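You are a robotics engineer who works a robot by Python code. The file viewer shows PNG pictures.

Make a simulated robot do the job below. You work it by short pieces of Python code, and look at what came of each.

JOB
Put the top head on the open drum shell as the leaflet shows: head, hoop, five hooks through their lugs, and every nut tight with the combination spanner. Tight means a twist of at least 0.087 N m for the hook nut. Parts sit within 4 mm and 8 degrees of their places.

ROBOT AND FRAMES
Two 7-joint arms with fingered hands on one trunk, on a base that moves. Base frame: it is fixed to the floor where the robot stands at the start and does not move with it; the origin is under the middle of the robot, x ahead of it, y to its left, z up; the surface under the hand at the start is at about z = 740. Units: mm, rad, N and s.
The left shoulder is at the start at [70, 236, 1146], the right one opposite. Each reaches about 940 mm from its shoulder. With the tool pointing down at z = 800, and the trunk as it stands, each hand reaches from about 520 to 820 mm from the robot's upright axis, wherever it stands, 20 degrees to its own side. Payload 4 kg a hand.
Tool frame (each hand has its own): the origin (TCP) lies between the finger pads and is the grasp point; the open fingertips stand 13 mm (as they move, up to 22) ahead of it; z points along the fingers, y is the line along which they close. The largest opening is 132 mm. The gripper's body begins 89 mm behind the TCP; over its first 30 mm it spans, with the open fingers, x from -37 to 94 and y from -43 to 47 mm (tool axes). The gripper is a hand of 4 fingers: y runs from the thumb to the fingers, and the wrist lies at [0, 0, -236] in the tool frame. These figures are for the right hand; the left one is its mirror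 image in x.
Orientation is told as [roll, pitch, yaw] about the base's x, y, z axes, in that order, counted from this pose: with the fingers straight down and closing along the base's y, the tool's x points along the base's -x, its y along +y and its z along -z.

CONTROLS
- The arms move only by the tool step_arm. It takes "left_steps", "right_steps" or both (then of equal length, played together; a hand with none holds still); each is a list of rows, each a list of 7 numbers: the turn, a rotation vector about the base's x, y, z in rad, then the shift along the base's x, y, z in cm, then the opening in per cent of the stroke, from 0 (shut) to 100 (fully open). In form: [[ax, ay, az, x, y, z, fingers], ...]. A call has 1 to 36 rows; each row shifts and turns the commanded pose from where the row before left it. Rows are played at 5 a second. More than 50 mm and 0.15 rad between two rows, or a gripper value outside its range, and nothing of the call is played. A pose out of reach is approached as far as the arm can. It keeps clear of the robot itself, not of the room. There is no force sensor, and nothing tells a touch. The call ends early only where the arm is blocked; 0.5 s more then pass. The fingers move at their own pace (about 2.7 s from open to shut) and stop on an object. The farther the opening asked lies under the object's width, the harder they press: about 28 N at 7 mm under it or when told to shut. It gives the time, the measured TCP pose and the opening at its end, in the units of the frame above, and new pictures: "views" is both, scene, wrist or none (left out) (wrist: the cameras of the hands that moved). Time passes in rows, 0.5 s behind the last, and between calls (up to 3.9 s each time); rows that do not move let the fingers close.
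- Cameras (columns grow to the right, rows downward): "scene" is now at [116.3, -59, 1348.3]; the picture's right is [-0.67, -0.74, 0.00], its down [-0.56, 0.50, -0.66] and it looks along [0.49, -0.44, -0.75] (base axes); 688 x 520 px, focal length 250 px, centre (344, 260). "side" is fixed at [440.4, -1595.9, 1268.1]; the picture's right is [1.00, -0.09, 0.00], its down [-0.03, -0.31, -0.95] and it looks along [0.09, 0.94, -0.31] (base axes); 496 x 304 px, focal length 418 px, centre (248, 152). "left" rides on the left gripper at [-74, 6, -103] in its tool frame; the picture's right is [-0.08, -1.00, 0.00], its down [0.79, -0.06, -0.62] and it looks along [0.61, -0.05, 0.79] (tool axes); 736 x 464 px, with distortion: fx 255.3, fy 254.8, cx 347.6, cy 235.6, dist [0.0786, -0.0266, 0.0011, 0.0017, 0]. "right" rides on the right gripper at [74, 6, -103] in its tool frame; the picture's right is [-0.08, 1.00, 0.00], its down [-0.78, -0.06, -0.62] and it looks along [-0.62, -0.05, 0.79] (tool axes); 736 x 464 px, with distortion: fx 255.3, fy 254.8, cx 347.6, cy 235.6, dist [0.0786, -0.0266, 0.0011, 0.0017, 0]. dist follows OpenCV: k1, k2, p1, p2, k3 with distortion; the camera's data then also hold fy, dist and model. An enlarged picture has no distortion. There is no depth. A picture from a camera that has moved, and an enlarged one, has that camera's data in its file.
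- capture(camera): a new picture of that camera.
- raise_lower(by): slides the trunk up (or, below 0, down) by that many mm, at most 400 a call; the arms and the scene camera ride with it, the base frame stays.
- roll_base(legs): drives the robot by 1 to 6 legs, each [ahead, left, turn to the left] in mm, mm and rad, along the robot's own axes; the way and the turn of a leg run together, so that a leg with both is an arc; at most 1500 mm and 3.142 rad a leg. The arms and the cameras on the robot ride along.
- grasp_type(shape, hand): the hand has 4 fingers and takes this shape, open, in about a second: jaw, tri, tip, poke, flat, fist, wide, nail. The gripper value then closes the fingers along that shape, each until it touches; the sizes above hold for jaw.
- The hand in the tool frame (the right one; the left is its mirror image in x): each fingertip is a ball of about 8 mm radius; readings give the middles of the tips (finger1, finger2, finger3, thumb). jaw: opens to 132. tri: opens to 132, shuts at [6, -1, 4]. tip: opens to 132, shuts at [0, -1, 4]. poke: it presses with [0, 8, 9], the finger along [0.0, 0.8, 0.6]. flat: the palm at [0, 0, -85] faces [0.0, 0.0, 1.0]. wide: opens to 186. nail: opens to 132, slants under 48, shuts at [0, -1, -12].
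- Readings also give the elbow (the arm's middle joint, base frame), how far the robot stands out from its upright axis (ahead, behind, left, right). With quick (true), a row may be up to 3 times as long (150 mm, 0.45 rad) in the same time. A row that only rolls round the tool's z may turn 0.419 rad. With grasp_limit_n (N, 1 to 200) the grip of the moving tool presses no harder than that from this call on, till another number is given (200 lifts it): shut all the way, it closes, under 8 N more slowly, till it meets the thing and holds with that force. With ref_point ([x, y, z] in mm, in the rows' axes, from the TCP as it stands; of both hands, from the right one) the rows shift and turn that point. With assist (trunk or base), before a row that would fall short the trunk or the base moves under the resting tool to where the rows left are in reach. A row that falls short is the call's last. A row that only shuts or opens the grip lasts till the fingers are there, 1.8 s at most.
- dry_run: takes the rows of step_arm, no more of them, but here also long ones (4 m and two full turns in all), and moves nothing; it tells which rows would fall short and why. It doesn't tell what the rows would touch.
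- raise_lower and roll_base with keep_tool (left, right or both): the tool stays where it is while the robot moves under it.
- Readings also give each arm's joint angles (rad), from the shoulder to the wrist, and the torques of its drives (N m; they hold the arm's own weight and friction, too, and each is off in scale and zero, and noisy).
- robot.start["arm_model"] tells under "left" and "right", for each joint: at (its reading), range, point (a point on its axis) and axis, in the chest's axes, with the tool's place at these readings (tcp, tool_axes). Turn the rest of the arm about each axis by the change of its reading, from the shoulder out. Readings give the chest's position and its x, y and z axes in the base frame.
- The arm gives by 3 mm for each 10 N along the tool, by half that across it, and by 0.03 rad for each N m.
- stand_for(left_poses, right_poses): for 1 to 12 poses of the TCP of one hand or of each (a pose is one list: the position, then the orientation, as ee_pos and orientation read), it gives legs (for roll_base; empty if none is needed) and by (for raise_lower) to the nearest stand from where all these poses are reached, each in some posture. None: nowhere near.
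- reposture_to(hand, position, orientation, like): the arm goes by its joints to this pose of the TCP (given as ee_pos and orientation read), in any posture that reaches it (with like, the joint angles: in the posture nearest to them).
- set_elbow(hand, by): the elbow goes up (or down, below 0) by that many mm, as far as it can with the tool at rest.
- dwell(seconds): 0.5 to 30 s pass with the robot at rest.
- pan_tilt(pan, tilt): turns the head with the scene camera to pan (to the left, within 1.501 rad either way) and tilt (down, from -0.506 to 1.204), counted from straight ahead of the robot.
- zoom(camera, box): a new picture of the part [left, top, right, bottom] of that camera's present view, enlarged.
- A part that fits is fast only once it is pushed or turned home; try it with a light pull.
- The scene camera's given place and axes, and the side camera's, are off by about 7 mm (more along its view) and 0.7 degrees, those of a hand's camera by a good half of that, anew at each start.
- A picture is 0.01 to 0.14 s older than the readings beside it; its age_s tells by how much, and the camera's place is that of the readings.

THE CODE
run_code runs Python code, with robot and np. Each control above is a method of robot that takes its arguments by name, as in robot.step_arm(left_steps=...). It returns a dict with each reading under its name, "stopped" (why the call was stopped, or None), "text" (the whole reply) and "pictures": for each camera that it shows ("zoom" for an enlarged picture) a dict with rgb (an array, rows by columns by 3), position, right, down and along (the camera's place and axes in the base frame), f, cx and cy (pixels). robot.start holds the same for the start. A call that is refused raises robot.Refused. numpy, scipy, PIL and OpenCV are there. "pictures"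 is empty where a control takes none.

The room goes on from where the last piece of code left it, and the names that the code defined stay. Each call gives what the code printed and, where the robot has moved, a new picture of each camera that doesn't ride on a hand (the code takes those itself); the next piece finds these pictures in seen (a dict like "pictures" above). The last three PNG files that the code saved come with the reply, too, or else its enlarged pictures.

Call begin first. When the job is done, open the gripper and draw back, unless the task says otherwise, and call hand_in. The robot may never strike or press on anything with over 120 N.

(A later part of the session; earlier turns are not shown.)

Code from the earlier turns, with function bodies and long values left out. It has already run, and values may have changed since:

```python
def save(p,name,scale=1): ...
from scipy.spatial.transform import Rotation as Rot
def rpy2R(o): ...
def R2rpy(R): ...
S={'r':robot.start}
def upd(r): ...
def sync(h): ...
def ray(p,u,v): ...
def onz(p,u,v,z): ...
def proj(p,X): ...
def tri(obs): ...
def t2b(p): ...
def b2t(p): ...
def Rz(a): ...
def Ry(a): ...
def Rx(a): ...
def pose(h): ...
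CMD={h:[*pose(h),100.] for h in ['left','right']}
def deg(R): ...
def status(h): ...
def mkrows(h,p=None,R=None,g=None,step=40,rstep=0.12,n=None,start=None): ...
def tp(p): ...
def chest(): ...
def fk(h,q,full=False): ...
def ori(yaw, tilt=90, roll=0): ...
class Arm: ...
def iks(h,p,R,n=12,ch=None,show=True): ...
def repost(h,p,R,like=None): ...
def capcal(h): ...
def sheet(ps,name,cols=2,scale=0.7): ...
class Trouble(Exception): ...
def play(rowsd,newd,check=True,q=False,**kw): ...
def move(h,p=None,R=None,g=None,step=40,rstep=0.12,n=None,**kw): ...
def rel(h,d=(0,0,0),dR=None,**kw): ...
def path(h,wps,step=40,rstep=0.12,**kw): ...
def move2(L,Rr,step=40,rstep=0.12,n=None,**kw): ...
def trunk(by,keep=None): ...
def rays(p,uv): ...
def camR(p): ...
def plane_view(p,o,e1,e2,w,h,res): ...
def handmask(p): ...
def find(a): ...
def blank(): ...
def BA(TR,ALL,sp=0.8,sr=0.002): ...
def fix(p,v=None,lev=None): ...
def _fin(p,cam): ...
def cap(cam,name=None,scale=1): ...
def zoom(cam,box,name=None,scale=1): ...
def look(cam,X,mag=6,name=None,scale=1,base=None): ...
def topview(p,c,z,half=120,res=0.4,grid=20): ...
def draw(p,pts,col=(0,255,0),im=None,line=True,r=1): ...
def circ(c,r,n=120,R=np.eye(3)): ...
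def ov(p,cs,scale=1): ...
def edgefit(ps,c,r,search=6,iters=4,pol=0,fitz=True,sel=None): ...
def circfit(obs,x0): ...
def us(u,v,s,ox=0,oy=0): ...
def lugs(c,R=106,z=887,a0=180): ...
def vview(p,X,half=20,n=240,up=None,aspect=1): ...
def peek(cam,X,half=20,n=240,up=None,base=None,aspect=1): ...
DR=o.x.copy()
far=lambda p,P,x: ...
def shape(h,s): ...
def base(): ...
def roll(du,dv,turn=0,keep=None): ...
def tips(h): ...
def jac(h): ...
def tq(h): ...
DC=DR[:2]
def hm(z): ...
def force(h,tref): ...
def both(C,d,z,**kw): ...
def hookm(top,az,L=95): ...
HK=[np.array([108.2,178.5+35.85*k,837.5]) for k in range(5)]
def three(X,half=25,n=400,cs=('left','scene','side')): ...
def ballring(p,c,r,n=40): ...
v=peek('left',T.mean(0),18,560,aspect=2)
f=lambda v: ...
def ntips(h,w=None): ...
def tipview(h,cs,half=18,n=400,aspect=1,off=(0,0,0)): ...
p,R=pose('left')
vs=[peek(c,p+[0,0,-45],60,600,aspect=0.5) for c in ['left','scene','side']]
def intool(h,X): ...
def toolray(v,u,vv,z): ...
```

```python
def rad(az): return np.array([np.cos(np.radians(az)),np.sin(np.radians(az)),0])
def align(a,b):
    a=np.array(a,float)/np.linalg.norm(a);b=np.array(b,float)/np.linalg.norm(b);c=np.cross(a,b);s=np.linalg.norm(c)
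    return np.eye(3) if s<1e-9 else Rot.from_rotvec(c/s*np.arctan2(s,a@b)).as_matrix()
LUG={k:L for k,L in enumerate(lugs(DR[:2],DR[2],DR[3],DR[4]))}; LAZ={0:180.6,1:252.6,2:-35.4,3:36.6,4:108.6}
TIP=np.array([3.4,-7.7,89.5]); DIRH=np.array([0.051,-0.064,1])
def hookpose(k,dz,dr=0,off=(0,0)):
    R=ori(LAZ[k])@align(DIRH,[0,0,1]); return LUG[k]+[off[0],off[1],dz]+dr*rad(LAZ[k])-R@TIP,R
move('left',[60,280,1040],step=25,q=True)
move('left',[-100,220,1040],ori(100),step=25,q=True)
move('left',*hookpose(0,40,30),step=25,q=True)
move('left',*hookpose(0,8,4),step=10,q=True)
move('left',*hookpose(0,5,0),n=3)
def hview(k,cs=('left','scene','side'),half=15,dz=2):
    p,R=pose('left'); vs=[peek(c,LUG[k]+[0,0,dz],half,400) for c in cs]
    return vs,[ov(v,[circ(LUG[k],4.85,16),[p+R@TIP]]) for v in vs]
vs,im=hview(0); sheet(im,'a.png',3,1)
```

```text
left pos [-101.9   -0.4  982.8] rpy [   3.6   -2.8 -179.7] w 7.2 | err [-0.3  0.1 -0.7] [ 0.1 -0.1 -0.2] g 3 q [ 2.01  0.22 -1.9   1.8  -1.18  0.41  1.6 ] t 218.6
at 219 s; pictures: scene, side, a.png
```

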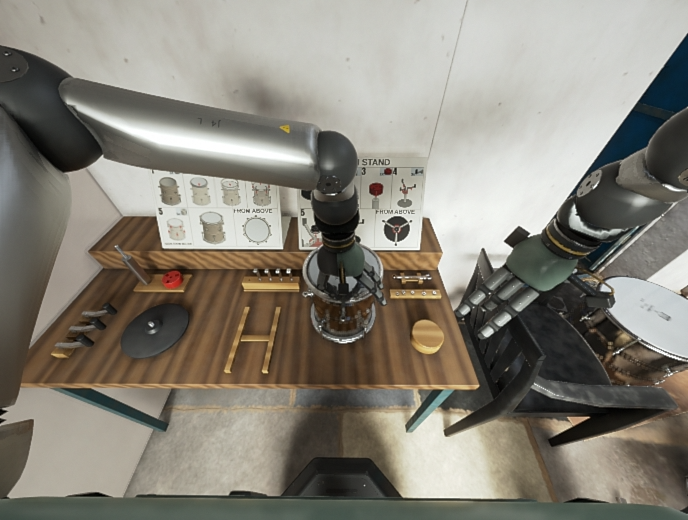

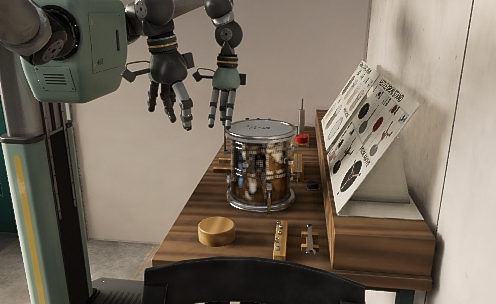

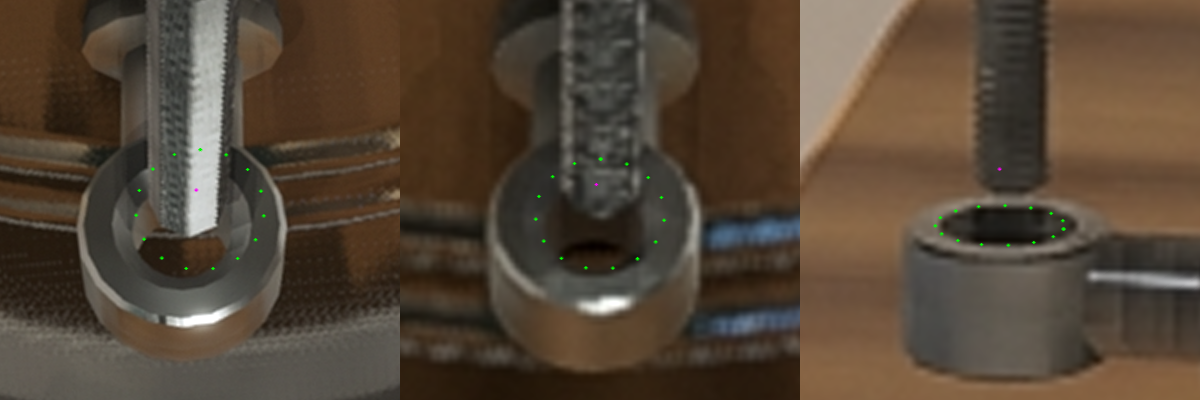

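```python
rel('left',[0,0,-2],n=1,q=True); t1=tq('left')
for i in range(6):
    rel('left',[0,0,-2],n=1,q=True); F=force('left',t1); print(pose('left')[0],F,S['r']['left_grip_width'])
    if F[2]>2.5: break
vs,im=hview(0,half=20,dz=-4); im+=[peek(c,LUG[0]+[5,0,78],20,400)['rgb'] for c in ('left','scene','side')]; sheet(im,'a.png',3,1)
```

```text
[-102.225   -0.982  978.2  ] [-1.013 -0.557 -1.46 ] 7.4
[-103.51    -2.095  979.3  ] [-2.211  0.481  4.995] 7.4
at 220 s; pictures: scene, side, a.png
```

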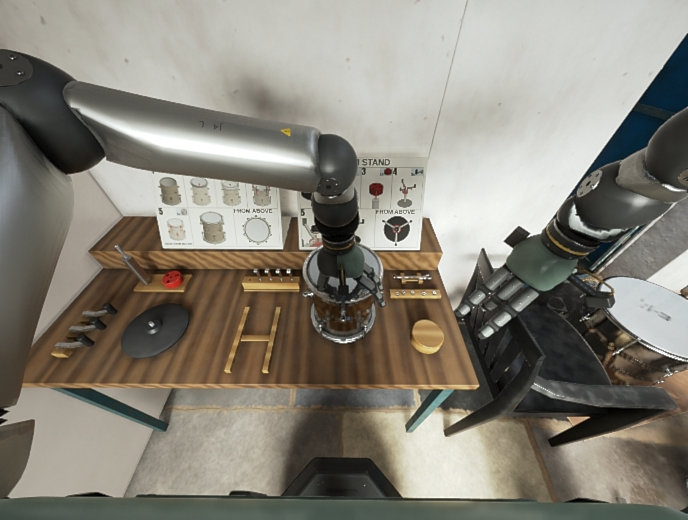

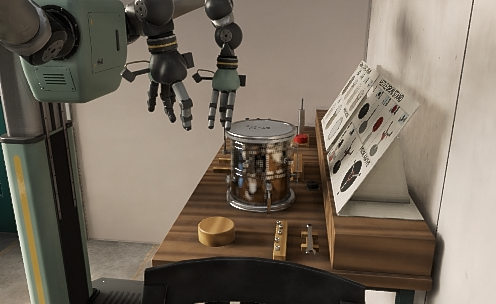

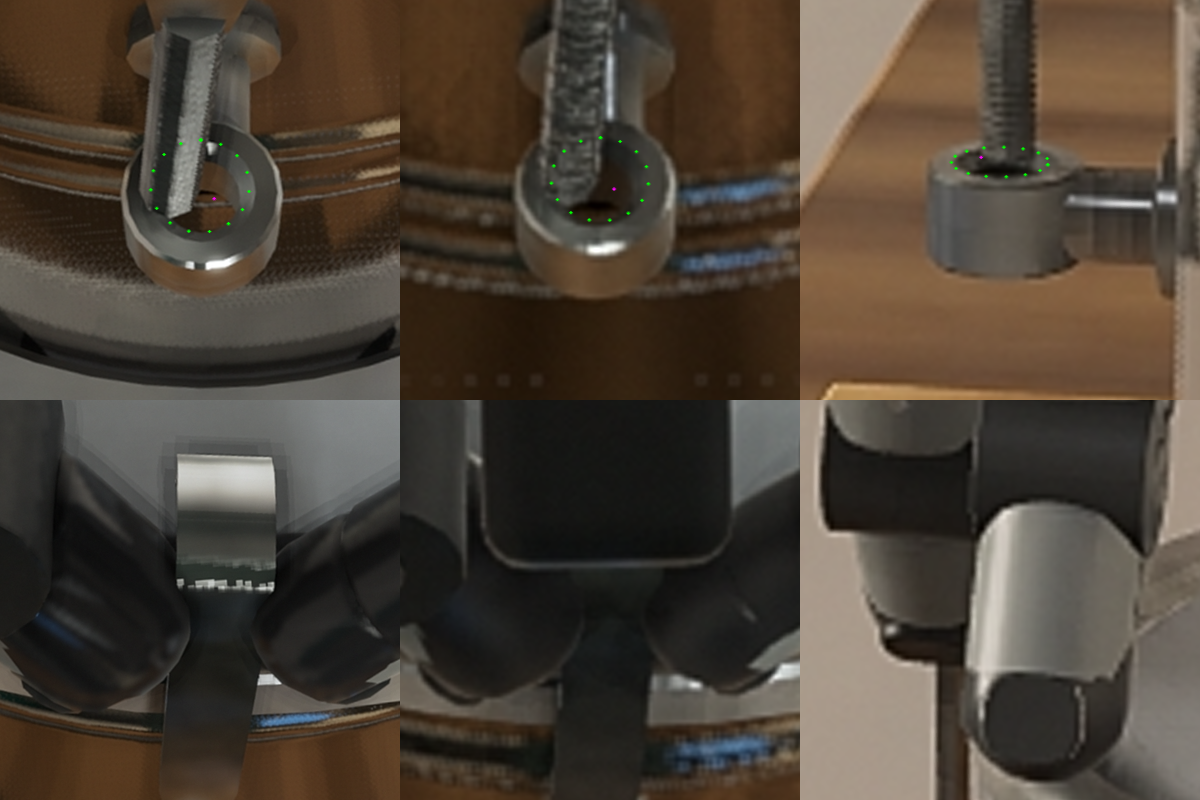

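```python
rel('left',[0,0,4],n=3); print(force('left',t1))
vs,im=hview(0); 
r=upd(robot.dwell(seconds=2)); status('left')
vs,im2=hview(0); sheet(im+im2,'a.png',3,1)
```

```text
left pos [-102.8   -1.7  979.5] rpy [   3.6   -2.8 -179.7] w 5.5 | err [-1.1 -1.2 -2. ] [ 0.1 -0.1 -0.2] g 3 q [ 2.01  0.23 -1.9   1.81 -1.18  0.41  1.6 ] t 221.4
[-0.271 -0.789 -2.3  ]
left pos [-102.7   -1.7  979.7] rpy [   3.6   -2.8 -179.7] w 6.0 | err [-1.  -1.2 -1.8] [ 0.1 -0.1 -0.2] g 3 q [ 2.01  0.23 -1.9   1.8  -1.18  0.41  1.6 ] t 223.4
at 223 s; pictures: scene, side, a.png
```

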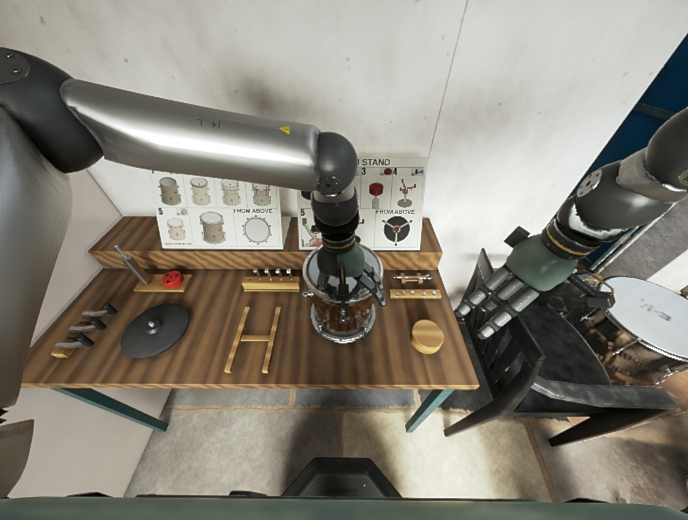

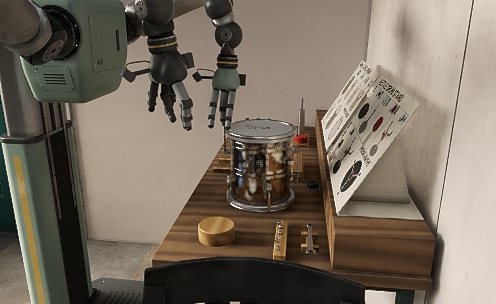

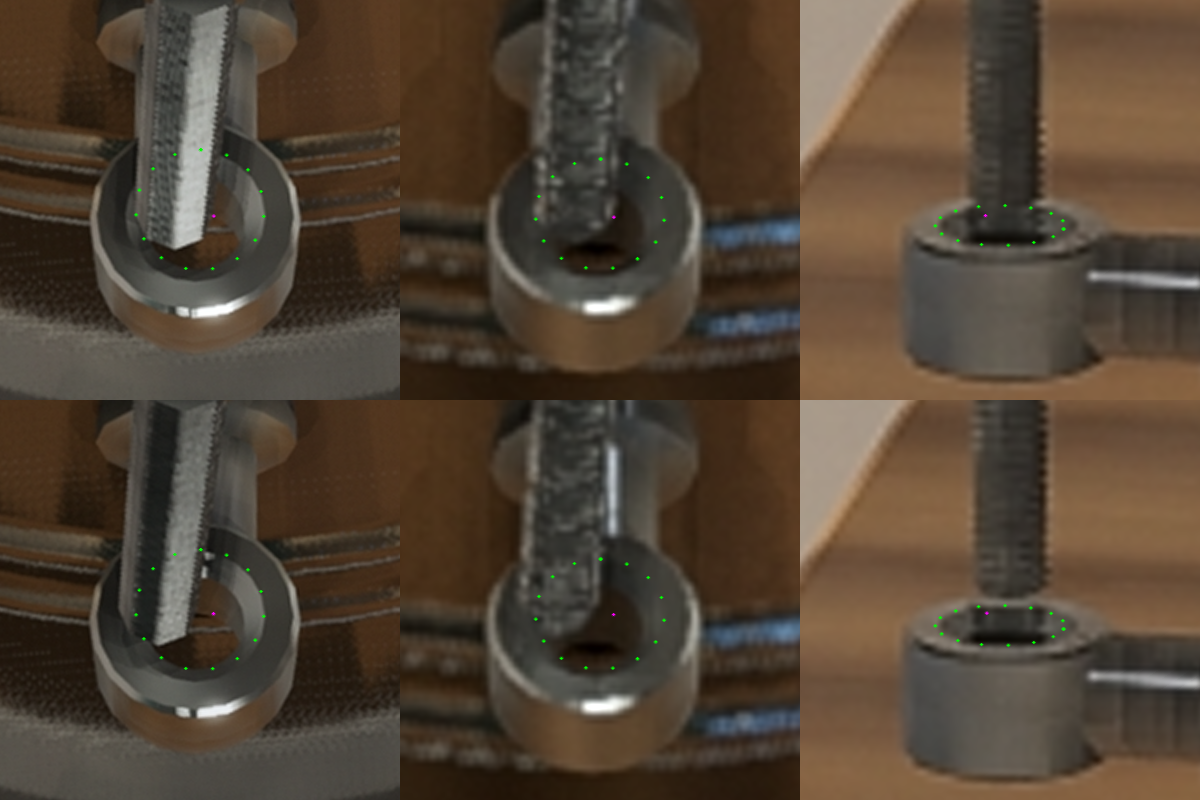

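```python
p,R=pose('left')
sheet([peek('left',p+[0,0,-20],35,600),peek('left',p+[0,0,-3],15,600)],'a.png',2,1); print(S['r']['left_fingertips'])
```

```text
[[-22.6, 82.8, 0.8], [-0.3, 8.7, 5.4], [23.3, 83.2, 2.4], [-0.3, -13.2, 2.7]]
at 223 s; pictures: a.png
```

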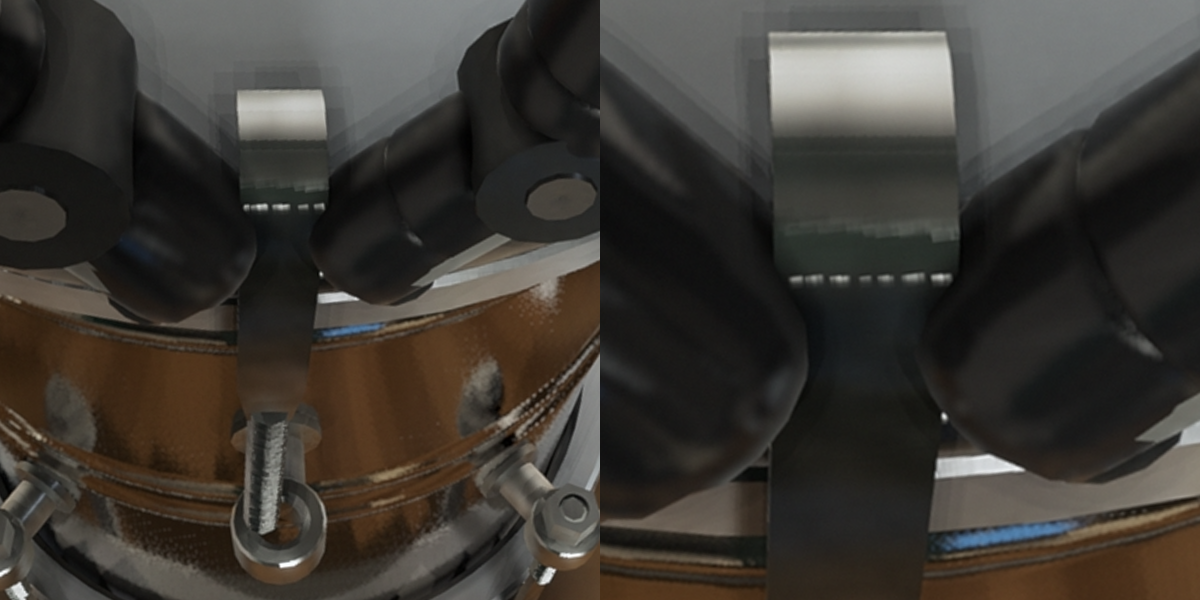

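```python
rel('left',[0,-2.6,0],n=2); vs,im=hview(0); t1=tq('left')
for i in range(7):
    rel('left',[0,0,-2],n=2,q=True); F=force('left',t1); print(pose('left')[0],F,S['r']['left_grip_width'])
    if F[2]>3.5: break
vs,im2=hview(0,half=20,dz=-4); sheet(im+im2,'a.png',3,1)
```

```text
left pos [-104.2   -5.   981.7] rpy [   3.6   -2.8 -179.7] w 6.0 | err [-2.5 -1.9  0.2] [ 0.1 -0.1 -0.2] g 3 q [ 2.01  0.22 -1.89  1.8  -1.18  0.41  1.61] t 224.0
[-103.634   -3.353  979.6  ] [-0.38   0.412  0.842] 6.0
[-105.008   -4.076  978.3  ] [-1.752  0.568  4.689] 6.1
at 225 s; pictures: scene, side, a.png
```

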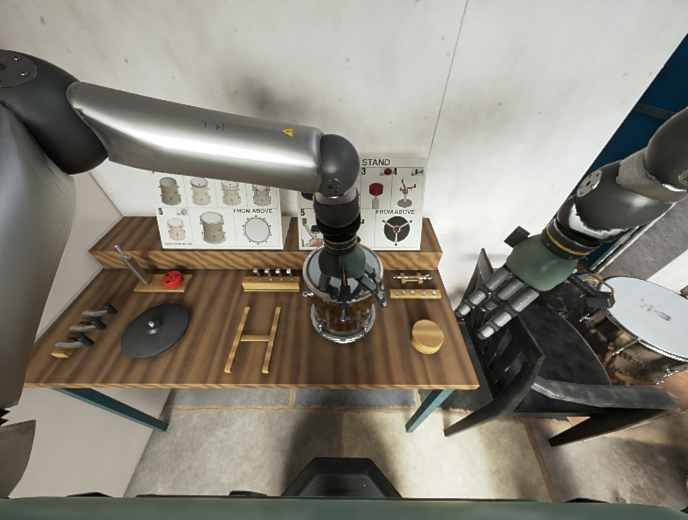

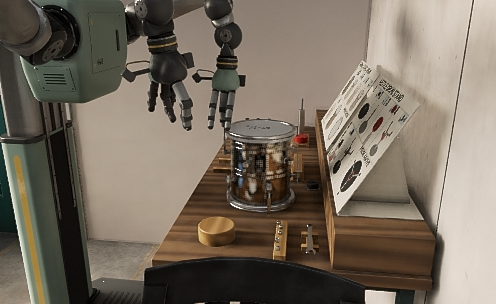

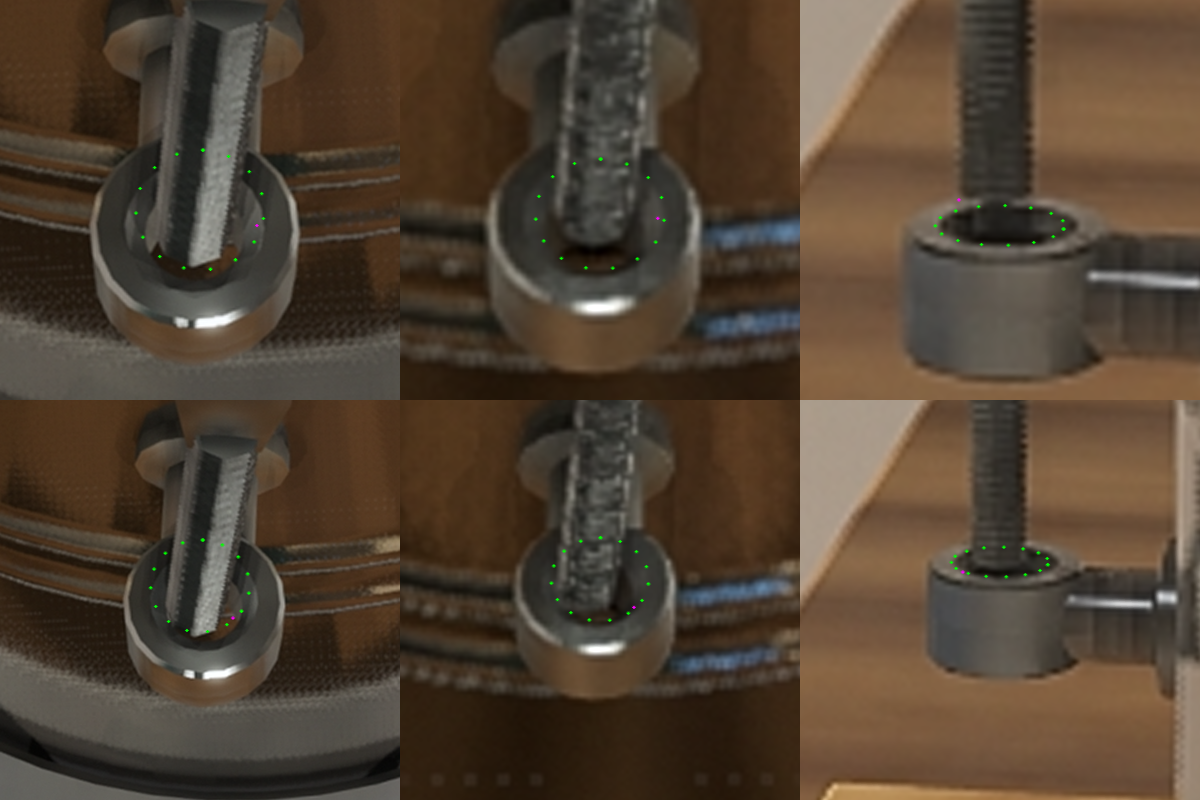

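```python
print(tq('left')-t1)
rel('left',[0,0,2],n=2)
shape('right','jaw')
def campose(h,X,az,el,D,rollc=0):
    # camera at distance D from X, looking along azimuth az, elevation el below horizontal; rollc=0: camera under/behind the hand
    R=ori(az,el+38,0 if h=='right' else 180) if rollc==0 else ori(az,el-38,180 if h=='right' else 0)
    c=np.array([74 if h=='right' else -74,6,-103.]); a=Rz(az)@Ry(el)@np.array([1.,0,0]); return np.array(X,float)-D*a-R@c,R
P,R=campose('right',[-105,0,950],65,8,290); print(P); iks('right',P,R,n=4)
move('right',P+[-20,-40,30],R); move('right',P,R)
v=peek('right',[-105,0,935],60,700,aspect=1.3); save(v,'a.png')
```

```text
[-0.69 -0.32 -1.83 -0.45  0.09 -0.44  0.05]
left pos [-103.3   -4.2  978.1] rpy [   3.6   -2.8 -179.7] w 4.3 | err [-1.6 -1.1 -1.4] [ 0.1 -0.1 -0.2] g 3 q [ 2.    0.22 -1.9   1.8  -1.18  0.4   1.6 ] t 226.1
[-168.194 -149.717  967.673]
  q [ 1.32  1.45 -1.44  2.48 -0.76 -0.01 -0.15] margin 0.03 elbow [-429. -573. 1211.] (from current)
Traceback (most recent call last):
  File "code60", line 10, in <module>
    move('right',P+[-20,-40,30],R); move('right',P,R)
    ~~~~^^^^^^^^^^^^^^^^^^^^^^^^^^
  File "code15", line 26, in move
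    return play({h:rows},{h:new},**kw)
  File "code15", line 13, in play
    raise Trouble('dry: '+d['text'][:500])
Trouble: dry: right hand would fall short: row 6 (row 6: joint 4 at its end (1 is at the shoulder); short by 10.0 mm and 0.052 rad; the last pose is in reach with the trunk moved by 50.0 mm; with assist the robot looks for a place from which the rows are in reach)
right fingertips at the last pose, as now bent (base frame): [[298.0, -556.0, 978.0], [310.0, -543.0, 993.0], [318.0, -529.0, 1010.0], [425.0, -633.0, 994.0]]
at 227 s; pictures: scene, side
```

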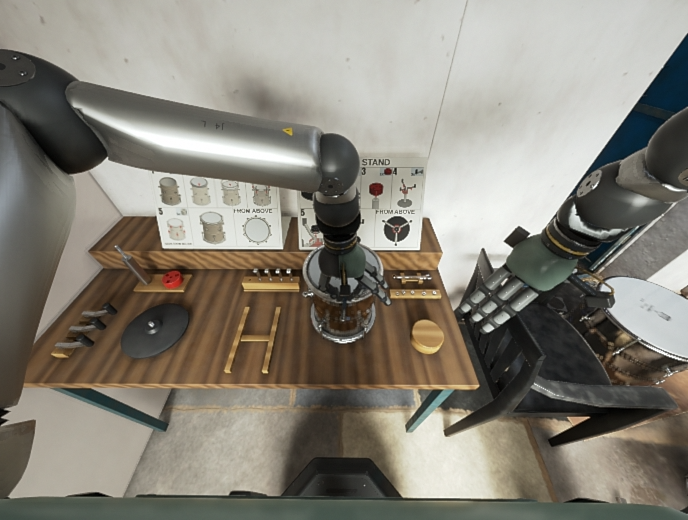

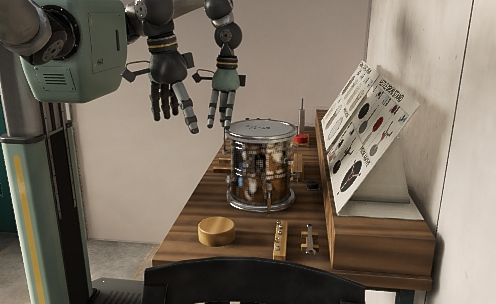

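```python
p,R=pose('left')
sheet([peek('left',p+[0,0,-20],35,560),peek('side',p+[0,0,-45],60,560),peek('left',LUG[0],15,560),peek('side',p+[0,0,-10],20,560)],'a.png',2,1); print(S['r']['left_fingertips'],S['r']['left_grip_width'])
```

```text
[[-22.8, 91.3, -2.9], [0.8, 8.2, 5.7], [22.5, 89.5, -2.5], [0.5, -14.0, 4.0]] 4.3
at 227 s; pictures: a.png
```

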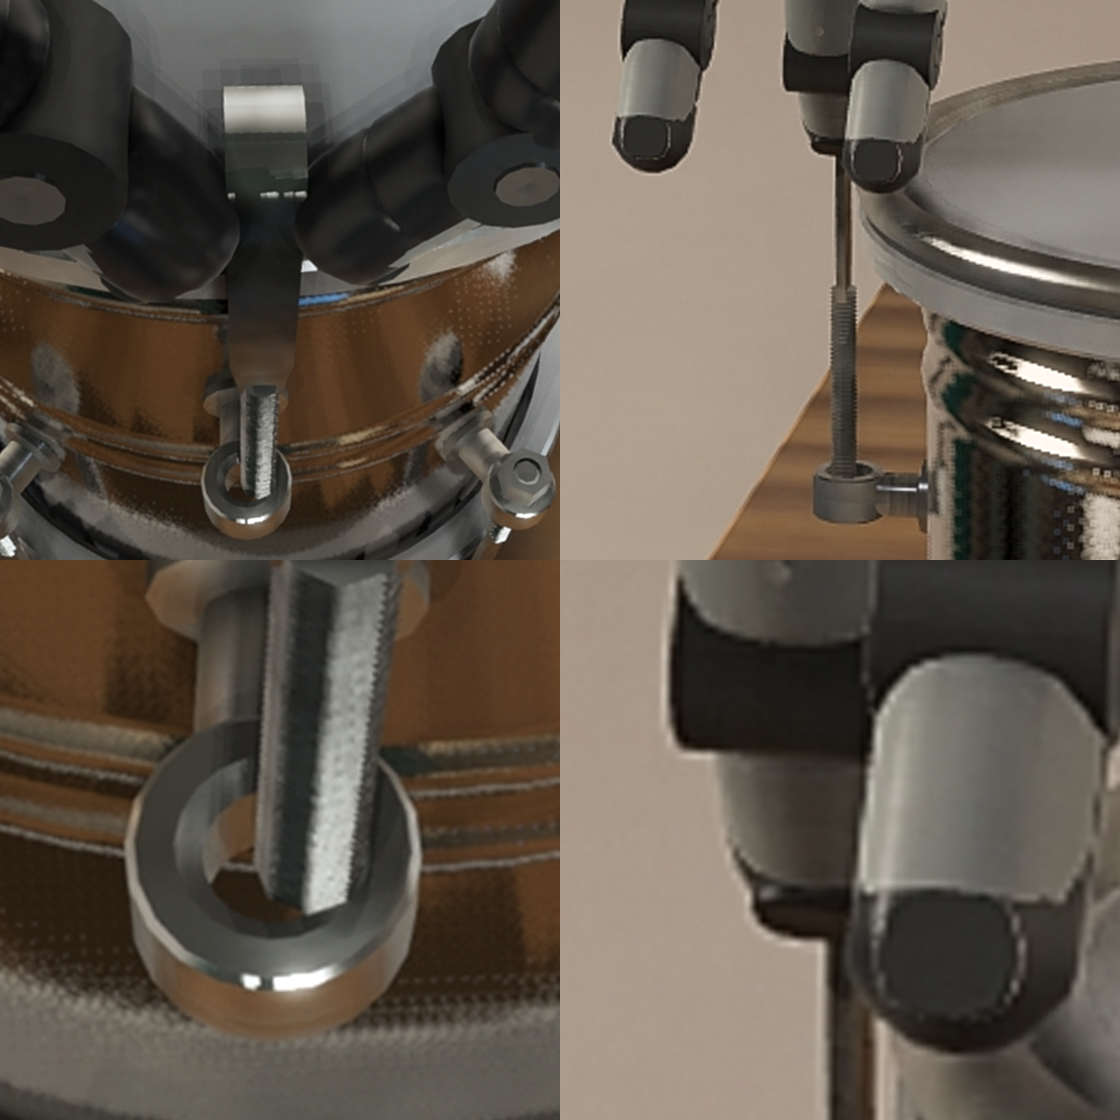

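```python
rel('left',[0,0,4],n=2,q=True)
move('left',g=0,grasp_limit_n=5,q=True); im=[]
for i in range(3):
    r=upd(robot.dwell(seconds=1.5)); print(S['r']['left_grip_width'],S['r']['left_fingertips'])
    vs,m=hview(0,cs=('left','side')); im+=m
sheet([im[i] for i in (0,2,4,1,3,5)],'a.png',3,1)
```

```text
5.8 [[-23.4, 83.4, 0.4], [-0.2, 9.1, 5.4], [22.9, 83.0, 1.2], [-0.5, -13.3, 3.3]]
5.8 [[-23.4, 83.3, 0.9], [-0.2, 9.1, 5.4], [22.9, 83.0, 1.2], [-0.5, -13.3, 3.3]]
5.8 [[-23.4, 83.3, 0.9], [-0.2, 9.1, 5.4], [22.9, 83.0, 1.2], [-0.5, -13.3, 3.3]]
at 233 s; pictures: scene, side, a.png
```

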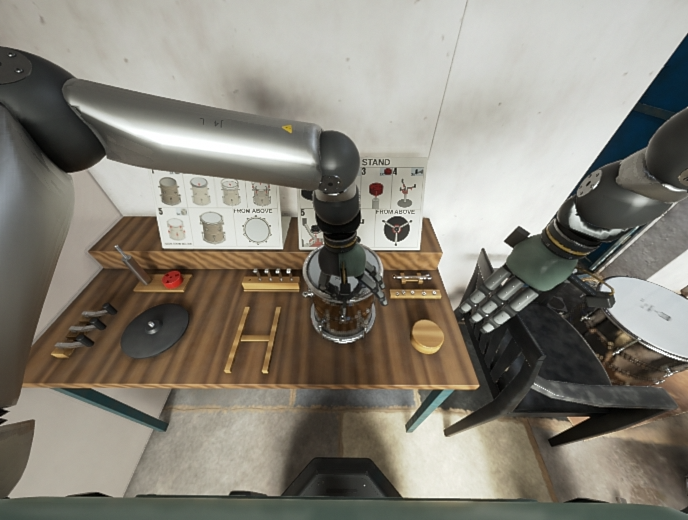

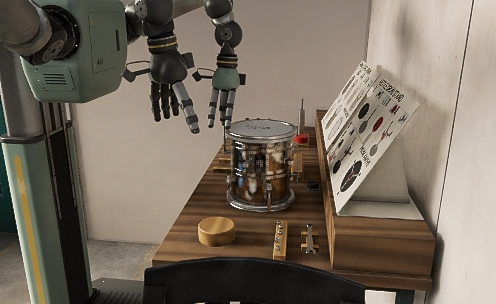

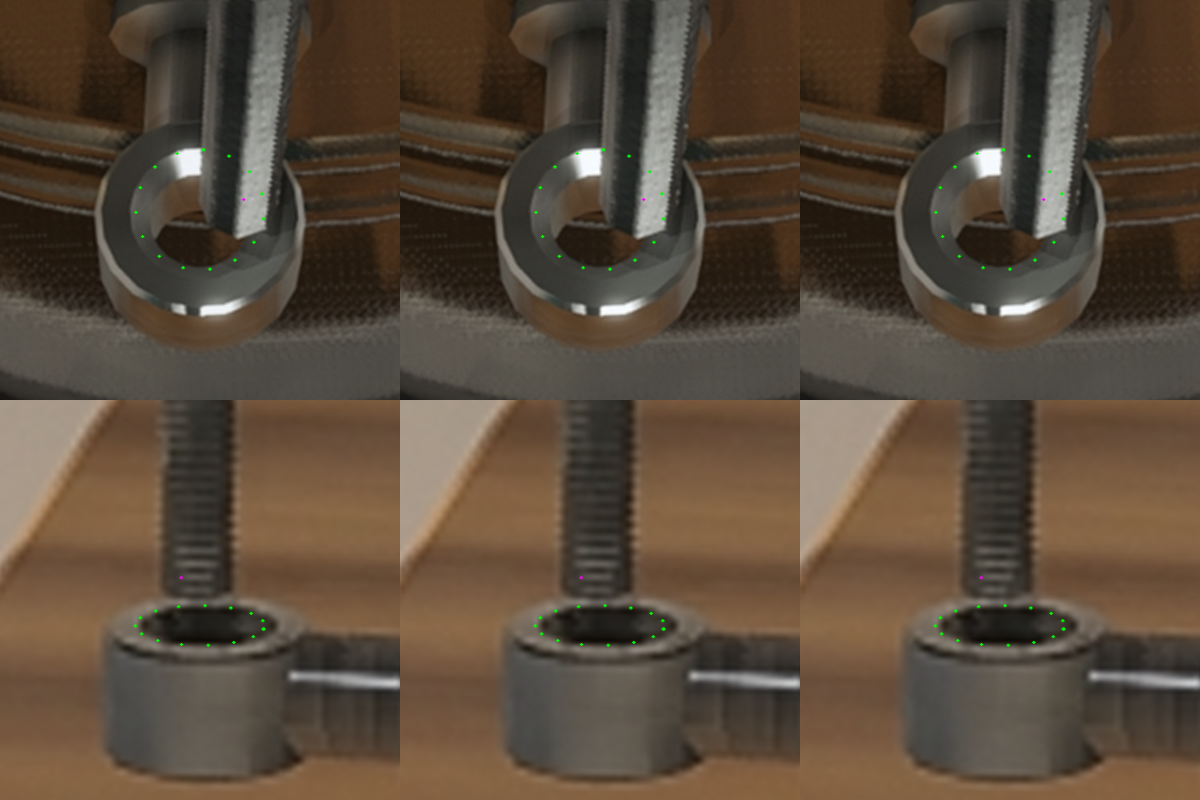

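```python
rel('left',[0,3,0],n=2); t1=tq('left'); im=[];im2=[]
for i in range(6):
    vs,m=hview(0,cs=('left','side'),half=12); im.append(m[0]); im2.append(m[1]); F=force('left',t1); print(CMD['left'][0][2],pose('left')[0],F,S['r']['left_grip_width'],(tq('left')-t1).round(2))
    if F[2]>3 or i==5: break
    rel('left',[0,0,-1.2],n=1,q=True)
sheet(im+im2,'a.png',len(im),0.5)
```

```text
left pos [-104.2   -1.   982. ] rpy [   3.6   -2.8 -179.7] w 5.8 | err [-2.5 -0.9 -1.5] [ 0.1 -0.1 -0.2] g 0 q [ 2.01  0.23 -1.89  1.81 -1.19  0.41  1.6 ] t 233.7
983.4574441549059 [-104.166   -1.013  982.   ] [-0. -0. -0.] 5.8 [0. 0. 0. 0. 0. 0. 0.]
982.2574441549059 [-103.506   -0.76   981.3  ] [-0.042  0.672  1.38 ] 5.8 [-0.99 -0.37  0.23  0.36  0.15 -0.05 -0.04]
981.0574441549059 [-103.439   -1.053  981.3  ] [-0.33   0.824  2.789] 5.8 [-1.21 -0.62 -0.22  0.65  0.17 -0.14 -0.03]
979.8574441549058 [-103.519   -0.251  979.4  ] [-0.024  0.28   2.384] 5.8 [-1.28 -0.83 -0.27  0.27  0.01 -0.05 -0.1 ]
978.6574441549058 [-103.448   -1.465  978.7  ] [-0.744  0.784  3.325] 5.8 [-1.46 -0.42 -0.52  0.03  0.15 -0.22 -0.07]
at 236 s; pictures: scene, side, a.png
```

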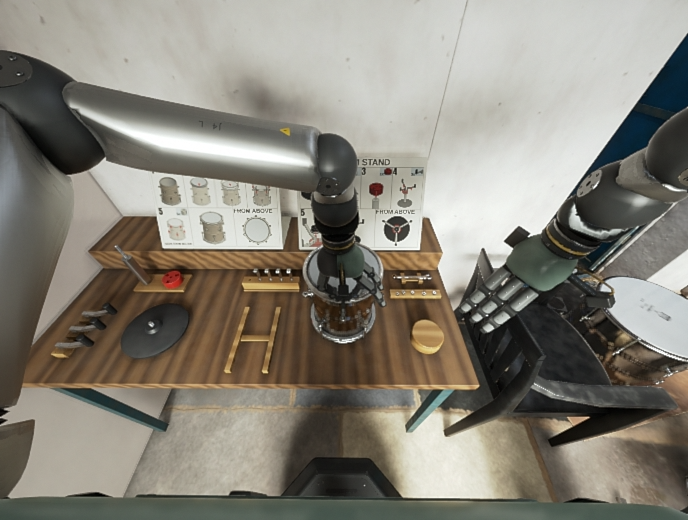

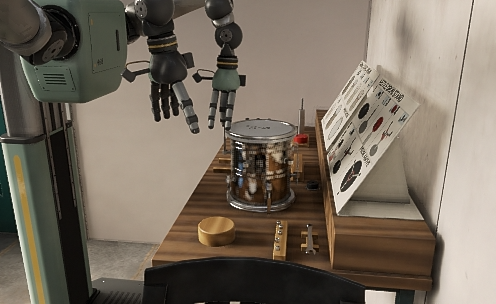

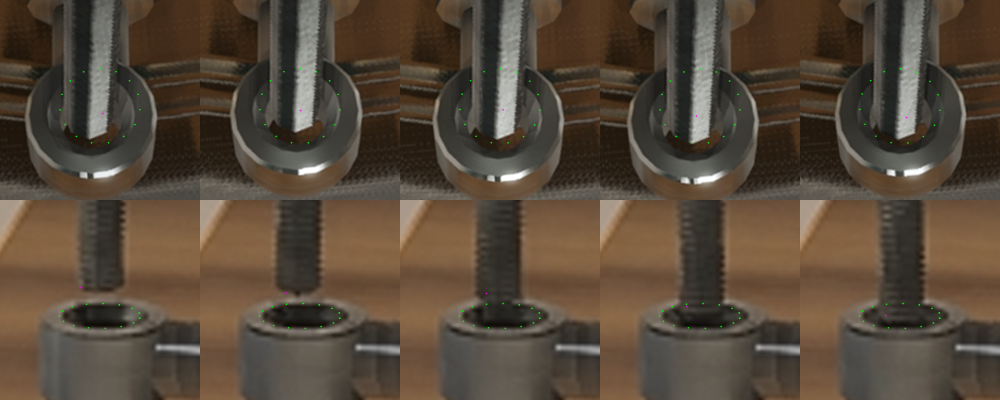

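```python
im=[];im2=[];im3=[]
for i in range(5):
    rel('left',[0,0,-1.2],n=1,q=True)
    vs,m=hview(0,cs=('left','side'),half=12); im.append(m[0]); im2.append(m[1]); im3.append(peek('left',[-104,0,972],20,400)['rgb']); F=force('left',t1); print(CMD['left'][0][2],pose('left')[0],F,S['r']['left_grip_width'],(tq('left')-t1).round(2),S['r']['left_fingertips'])
    if F[2]>7: break
sheet(im+im2+im3,'a.png',len(im),0.6)
```

```text
977.4574441549057 [-104.707   -1.341  977.6  ] [-1.476  1.417  6.844] 5.9 [-2.08 -0.52 -1.78  0.22  0.29 -0.42 -0.04] [[-23.4, 83.3, 0.9], [-0.2, 9.1, 5.4], [22.9, 83.0, 1.2], [-0.5, -13.3, 3.3]]
976.2574441549057 [-103.027   -1.062  976.9  ] [-1.558  1.215  4.723] 6.0 [-1.42 -1.04 -1.1  -0.6   0.25 -0.41 -0.07] [[-23.4, 83.3, 0.9], [0.2, 10.4, 5.0], [22.9, 83.0, 1.2], [-0.5, -13.3, 3.3]]
975.0574441549056 [-103.856   -0.122  975.4  ] [-1.2    0.533  4.279] 5.8 [-1.31 -0.27 -1.18  0.05  0.07 -0.33 -0.04] [[-22.9, 84.1, 1.0], [0.2, 10.4, 5.0], [23.5, 83.8, 1.0], [-0.5, -13.3, 3.3]]
973.8574441549056 [-103.763   -1.434  973.9  ] [-0.65   0.615  2.428] 5.0 [-0.68 -0.85 -0.48 -0.01  0.12 -0.19 -0.05] [[-22.9, 90.7, -1.9], [0.2, 10.4, 5.0], [22.8, 89.8, -1.7], [-0.3, -12.8, 4.5]]
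972.6574441549055 [-102.73    -1.917  971.9  ] [-1.248  1.054  5.189] 5.4 [-1.86 -1.09 -1.13 -0.34  0.19 -0.35 -0.09] [[-23.5, 91.2, -2.5], [0.2, 10.4, 5.0], [23.4, 91.0, -2.9], [-0.3, -12.8, 4.5]]
at 238 s; pictures: scene, side, a.png
```

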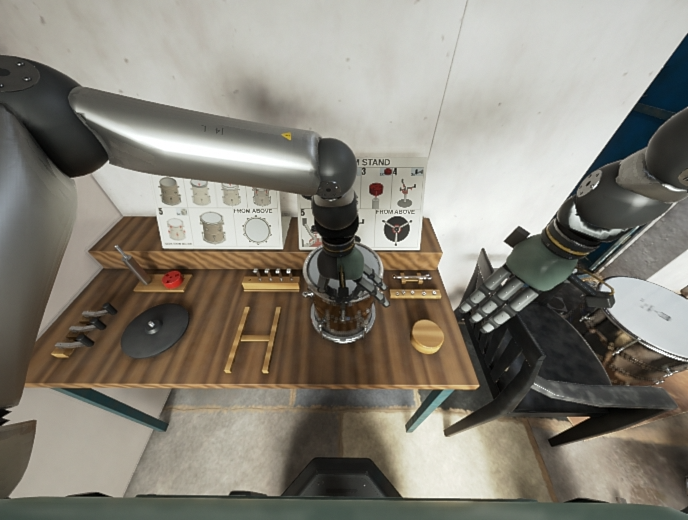

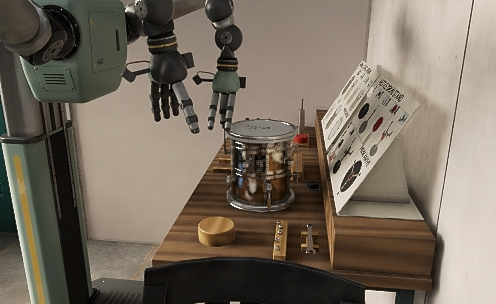

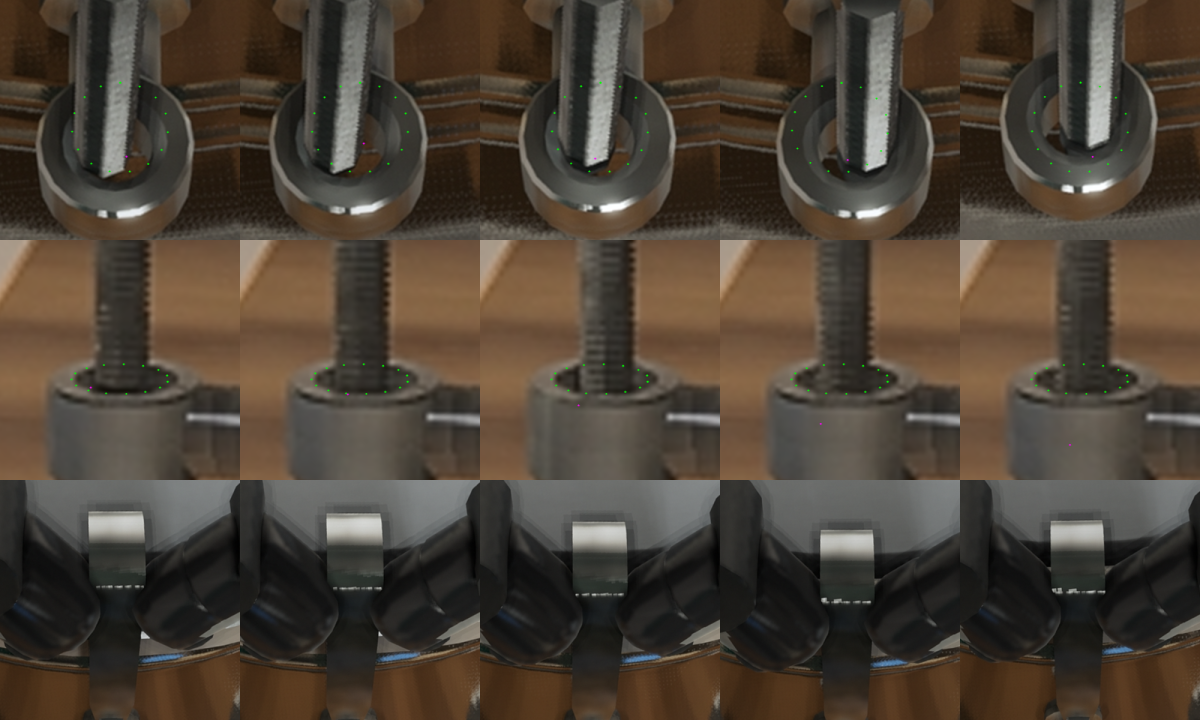

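```python
v=peek('side',[-40,0,935],55,500,aspect=2.4)
sheet([ov(v,[circ([*DC,956.4],102.3,60)]),peek('left',[-104,0,968],25,500,aspect=2.4)],'a.png',1,1)
```

```text
at 238 s; pictures: a.png
```

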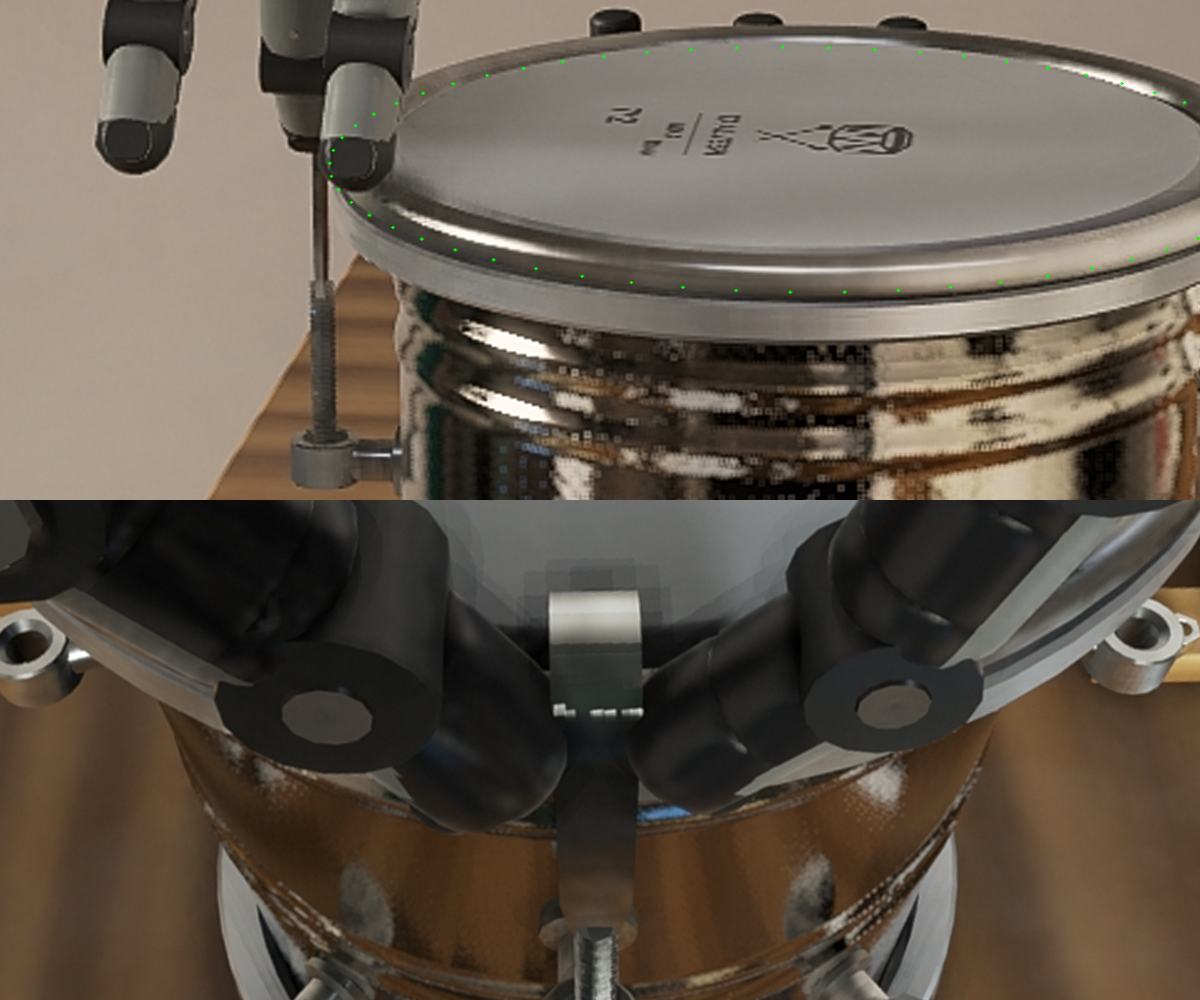

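```python
for i in range(2):
    rel('left',[0,0,-1.2],n=1,q=True); print(pose('left')[0],force('left',t1))
a=peek('side',[-103,0,920],55,500,aspect=0.6)
move('left',g=9,q=True); move('left',n=2); print(force('left',t1))
sheet([a,peek('side',[-103,0,920],55,500,aspect=0.6),peek('left',[-104,0,950],35,500)],'a.png',3,1)
```

```text
[-103.089   -1.691  971.4  ] [-1.547  1.267  4.969]
[-104.091   -0.893  971.7  ] [-1.8    1.147  4.911]
left pos [-103.2   -0.9  970.7] rpy [   3.6   -2.7 -179.7] w 13.2 | err [-1.5 -0.8  0.4] [ 0.1 -0.2 -0.2] g 9 q [ 1.99  0.22 -1.9   1.81 -1.18  0.39  1.6 ] t 241.6
[-1.594 -0.306  3.807]
at 242 s; pictures: scene, side, a.png
```

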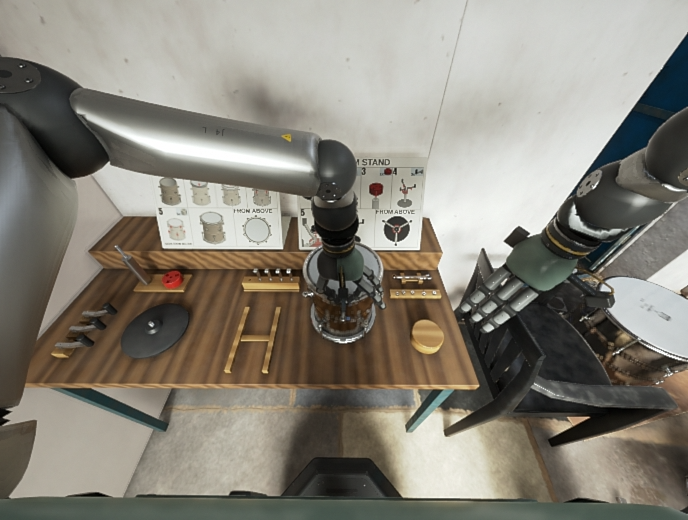

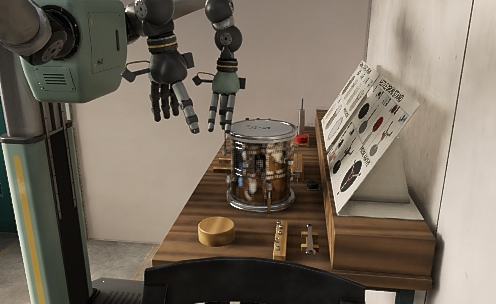

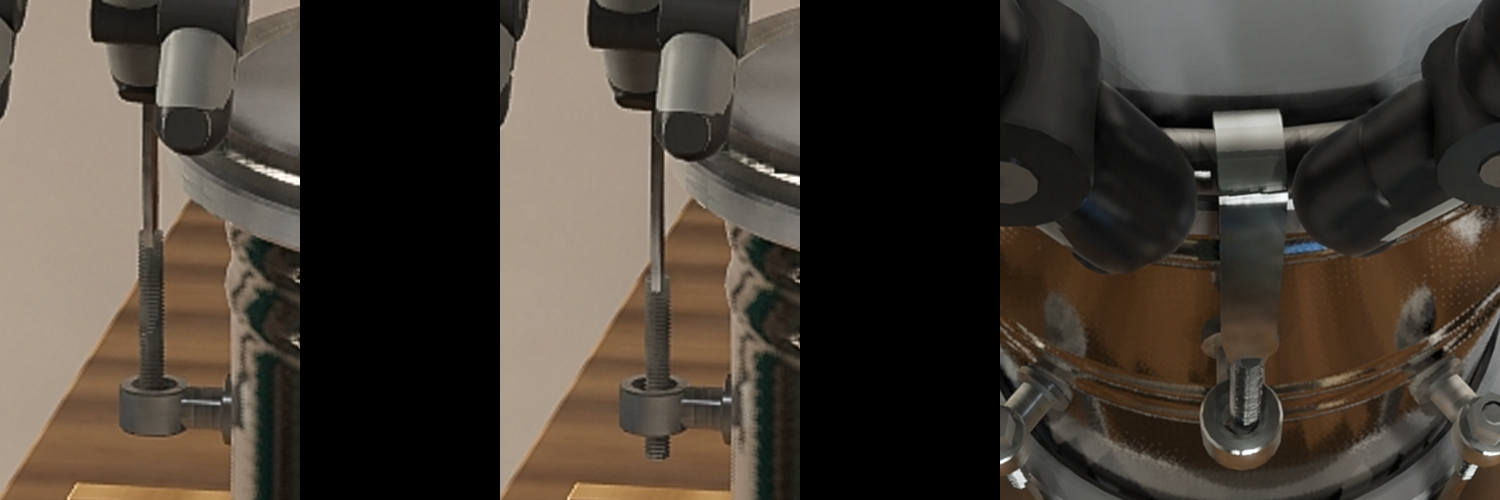

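```python
move('left',g=14,n=2,q=True); rel('left',[-2,0,30],step=10,q=True)
im=[peek(c,[-103,1.5,915],55,500,aspect=0.6)['rgb'] for c in ('left','side')]
def to_rack(k):
    move('left',[-60,180,1040],ori(90),q=True); move('left',[60,HK[k][1],980],ori(0),g=14,q=True); move('left',HK[k]+[0.5,1,22],step=25,q=True)
def rackview(k):
    vs=[peek(c,HK[k]+[-3,0,-3],16,400) for c in ('left','scene','side')]; T=ntips('left')
    return vs,[ov(v,[hookm(HK[k],0),T]) for v in vs]
rel('left',[-10,0,35],q=True)
to_rack(3); status('left'); vs,im2=rackview(3)
sheet(im,'a.png',2,1); sheet(im2,'b.png',3,1)
```

```text
left pos [106.8 288.5 858.6] rpy [-0.2  0.2 -0.1] w 18.6 | err [-1.9  1.5 -0.9] [-0.2  0.2 -0.1] g 14 q [ 1.76  0.37 -2.31  0.98 -1.08  0.51 -2.47] t 253.1
at 253 s; pictures: scene, side, a.png, b.png
```

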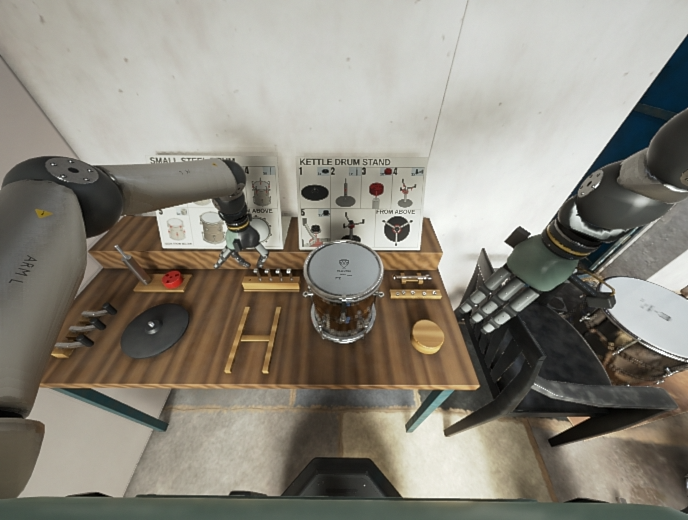

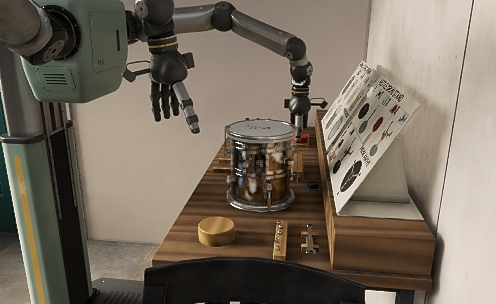

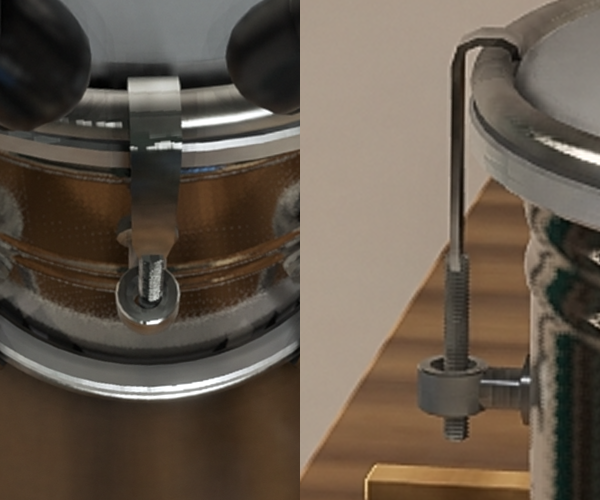

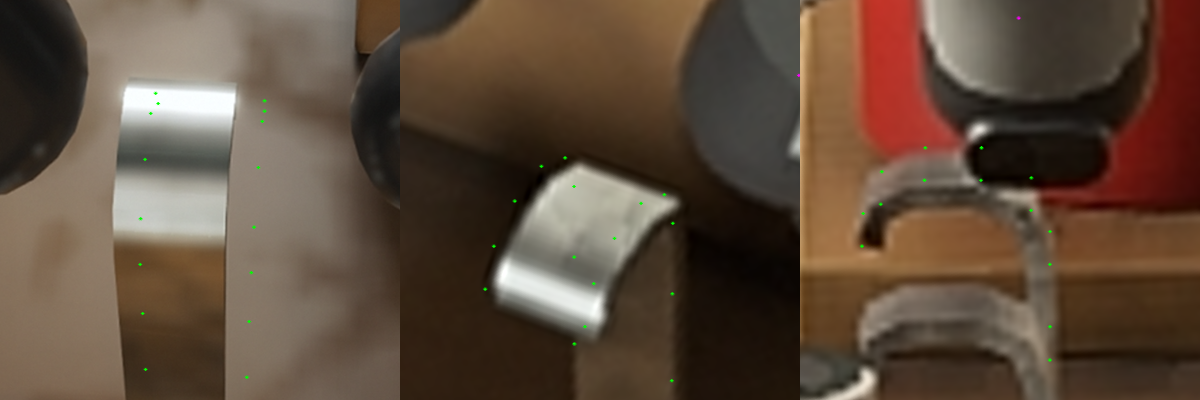

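```python
rel('left',[0.3,-3.5,-10],n=2,q=True); rel('left',[0,0,-14.5],n=3)
sheet(tipview('left',['left','scene','side']),'a.png',3,1)
```

```text
left pos [106.7 282.6 833.4] rpy [-0.3  0.2 -0.1] w 18.6 | err [-2.3 -1.  -1.6] [-0.3  0.2 -0.1] g 14 q [ 1.71  0.35 -2.31  0.95 -1.05  0.49 -2.46] t 254.7
at 255 s; pictures: scene, side, a.png
```

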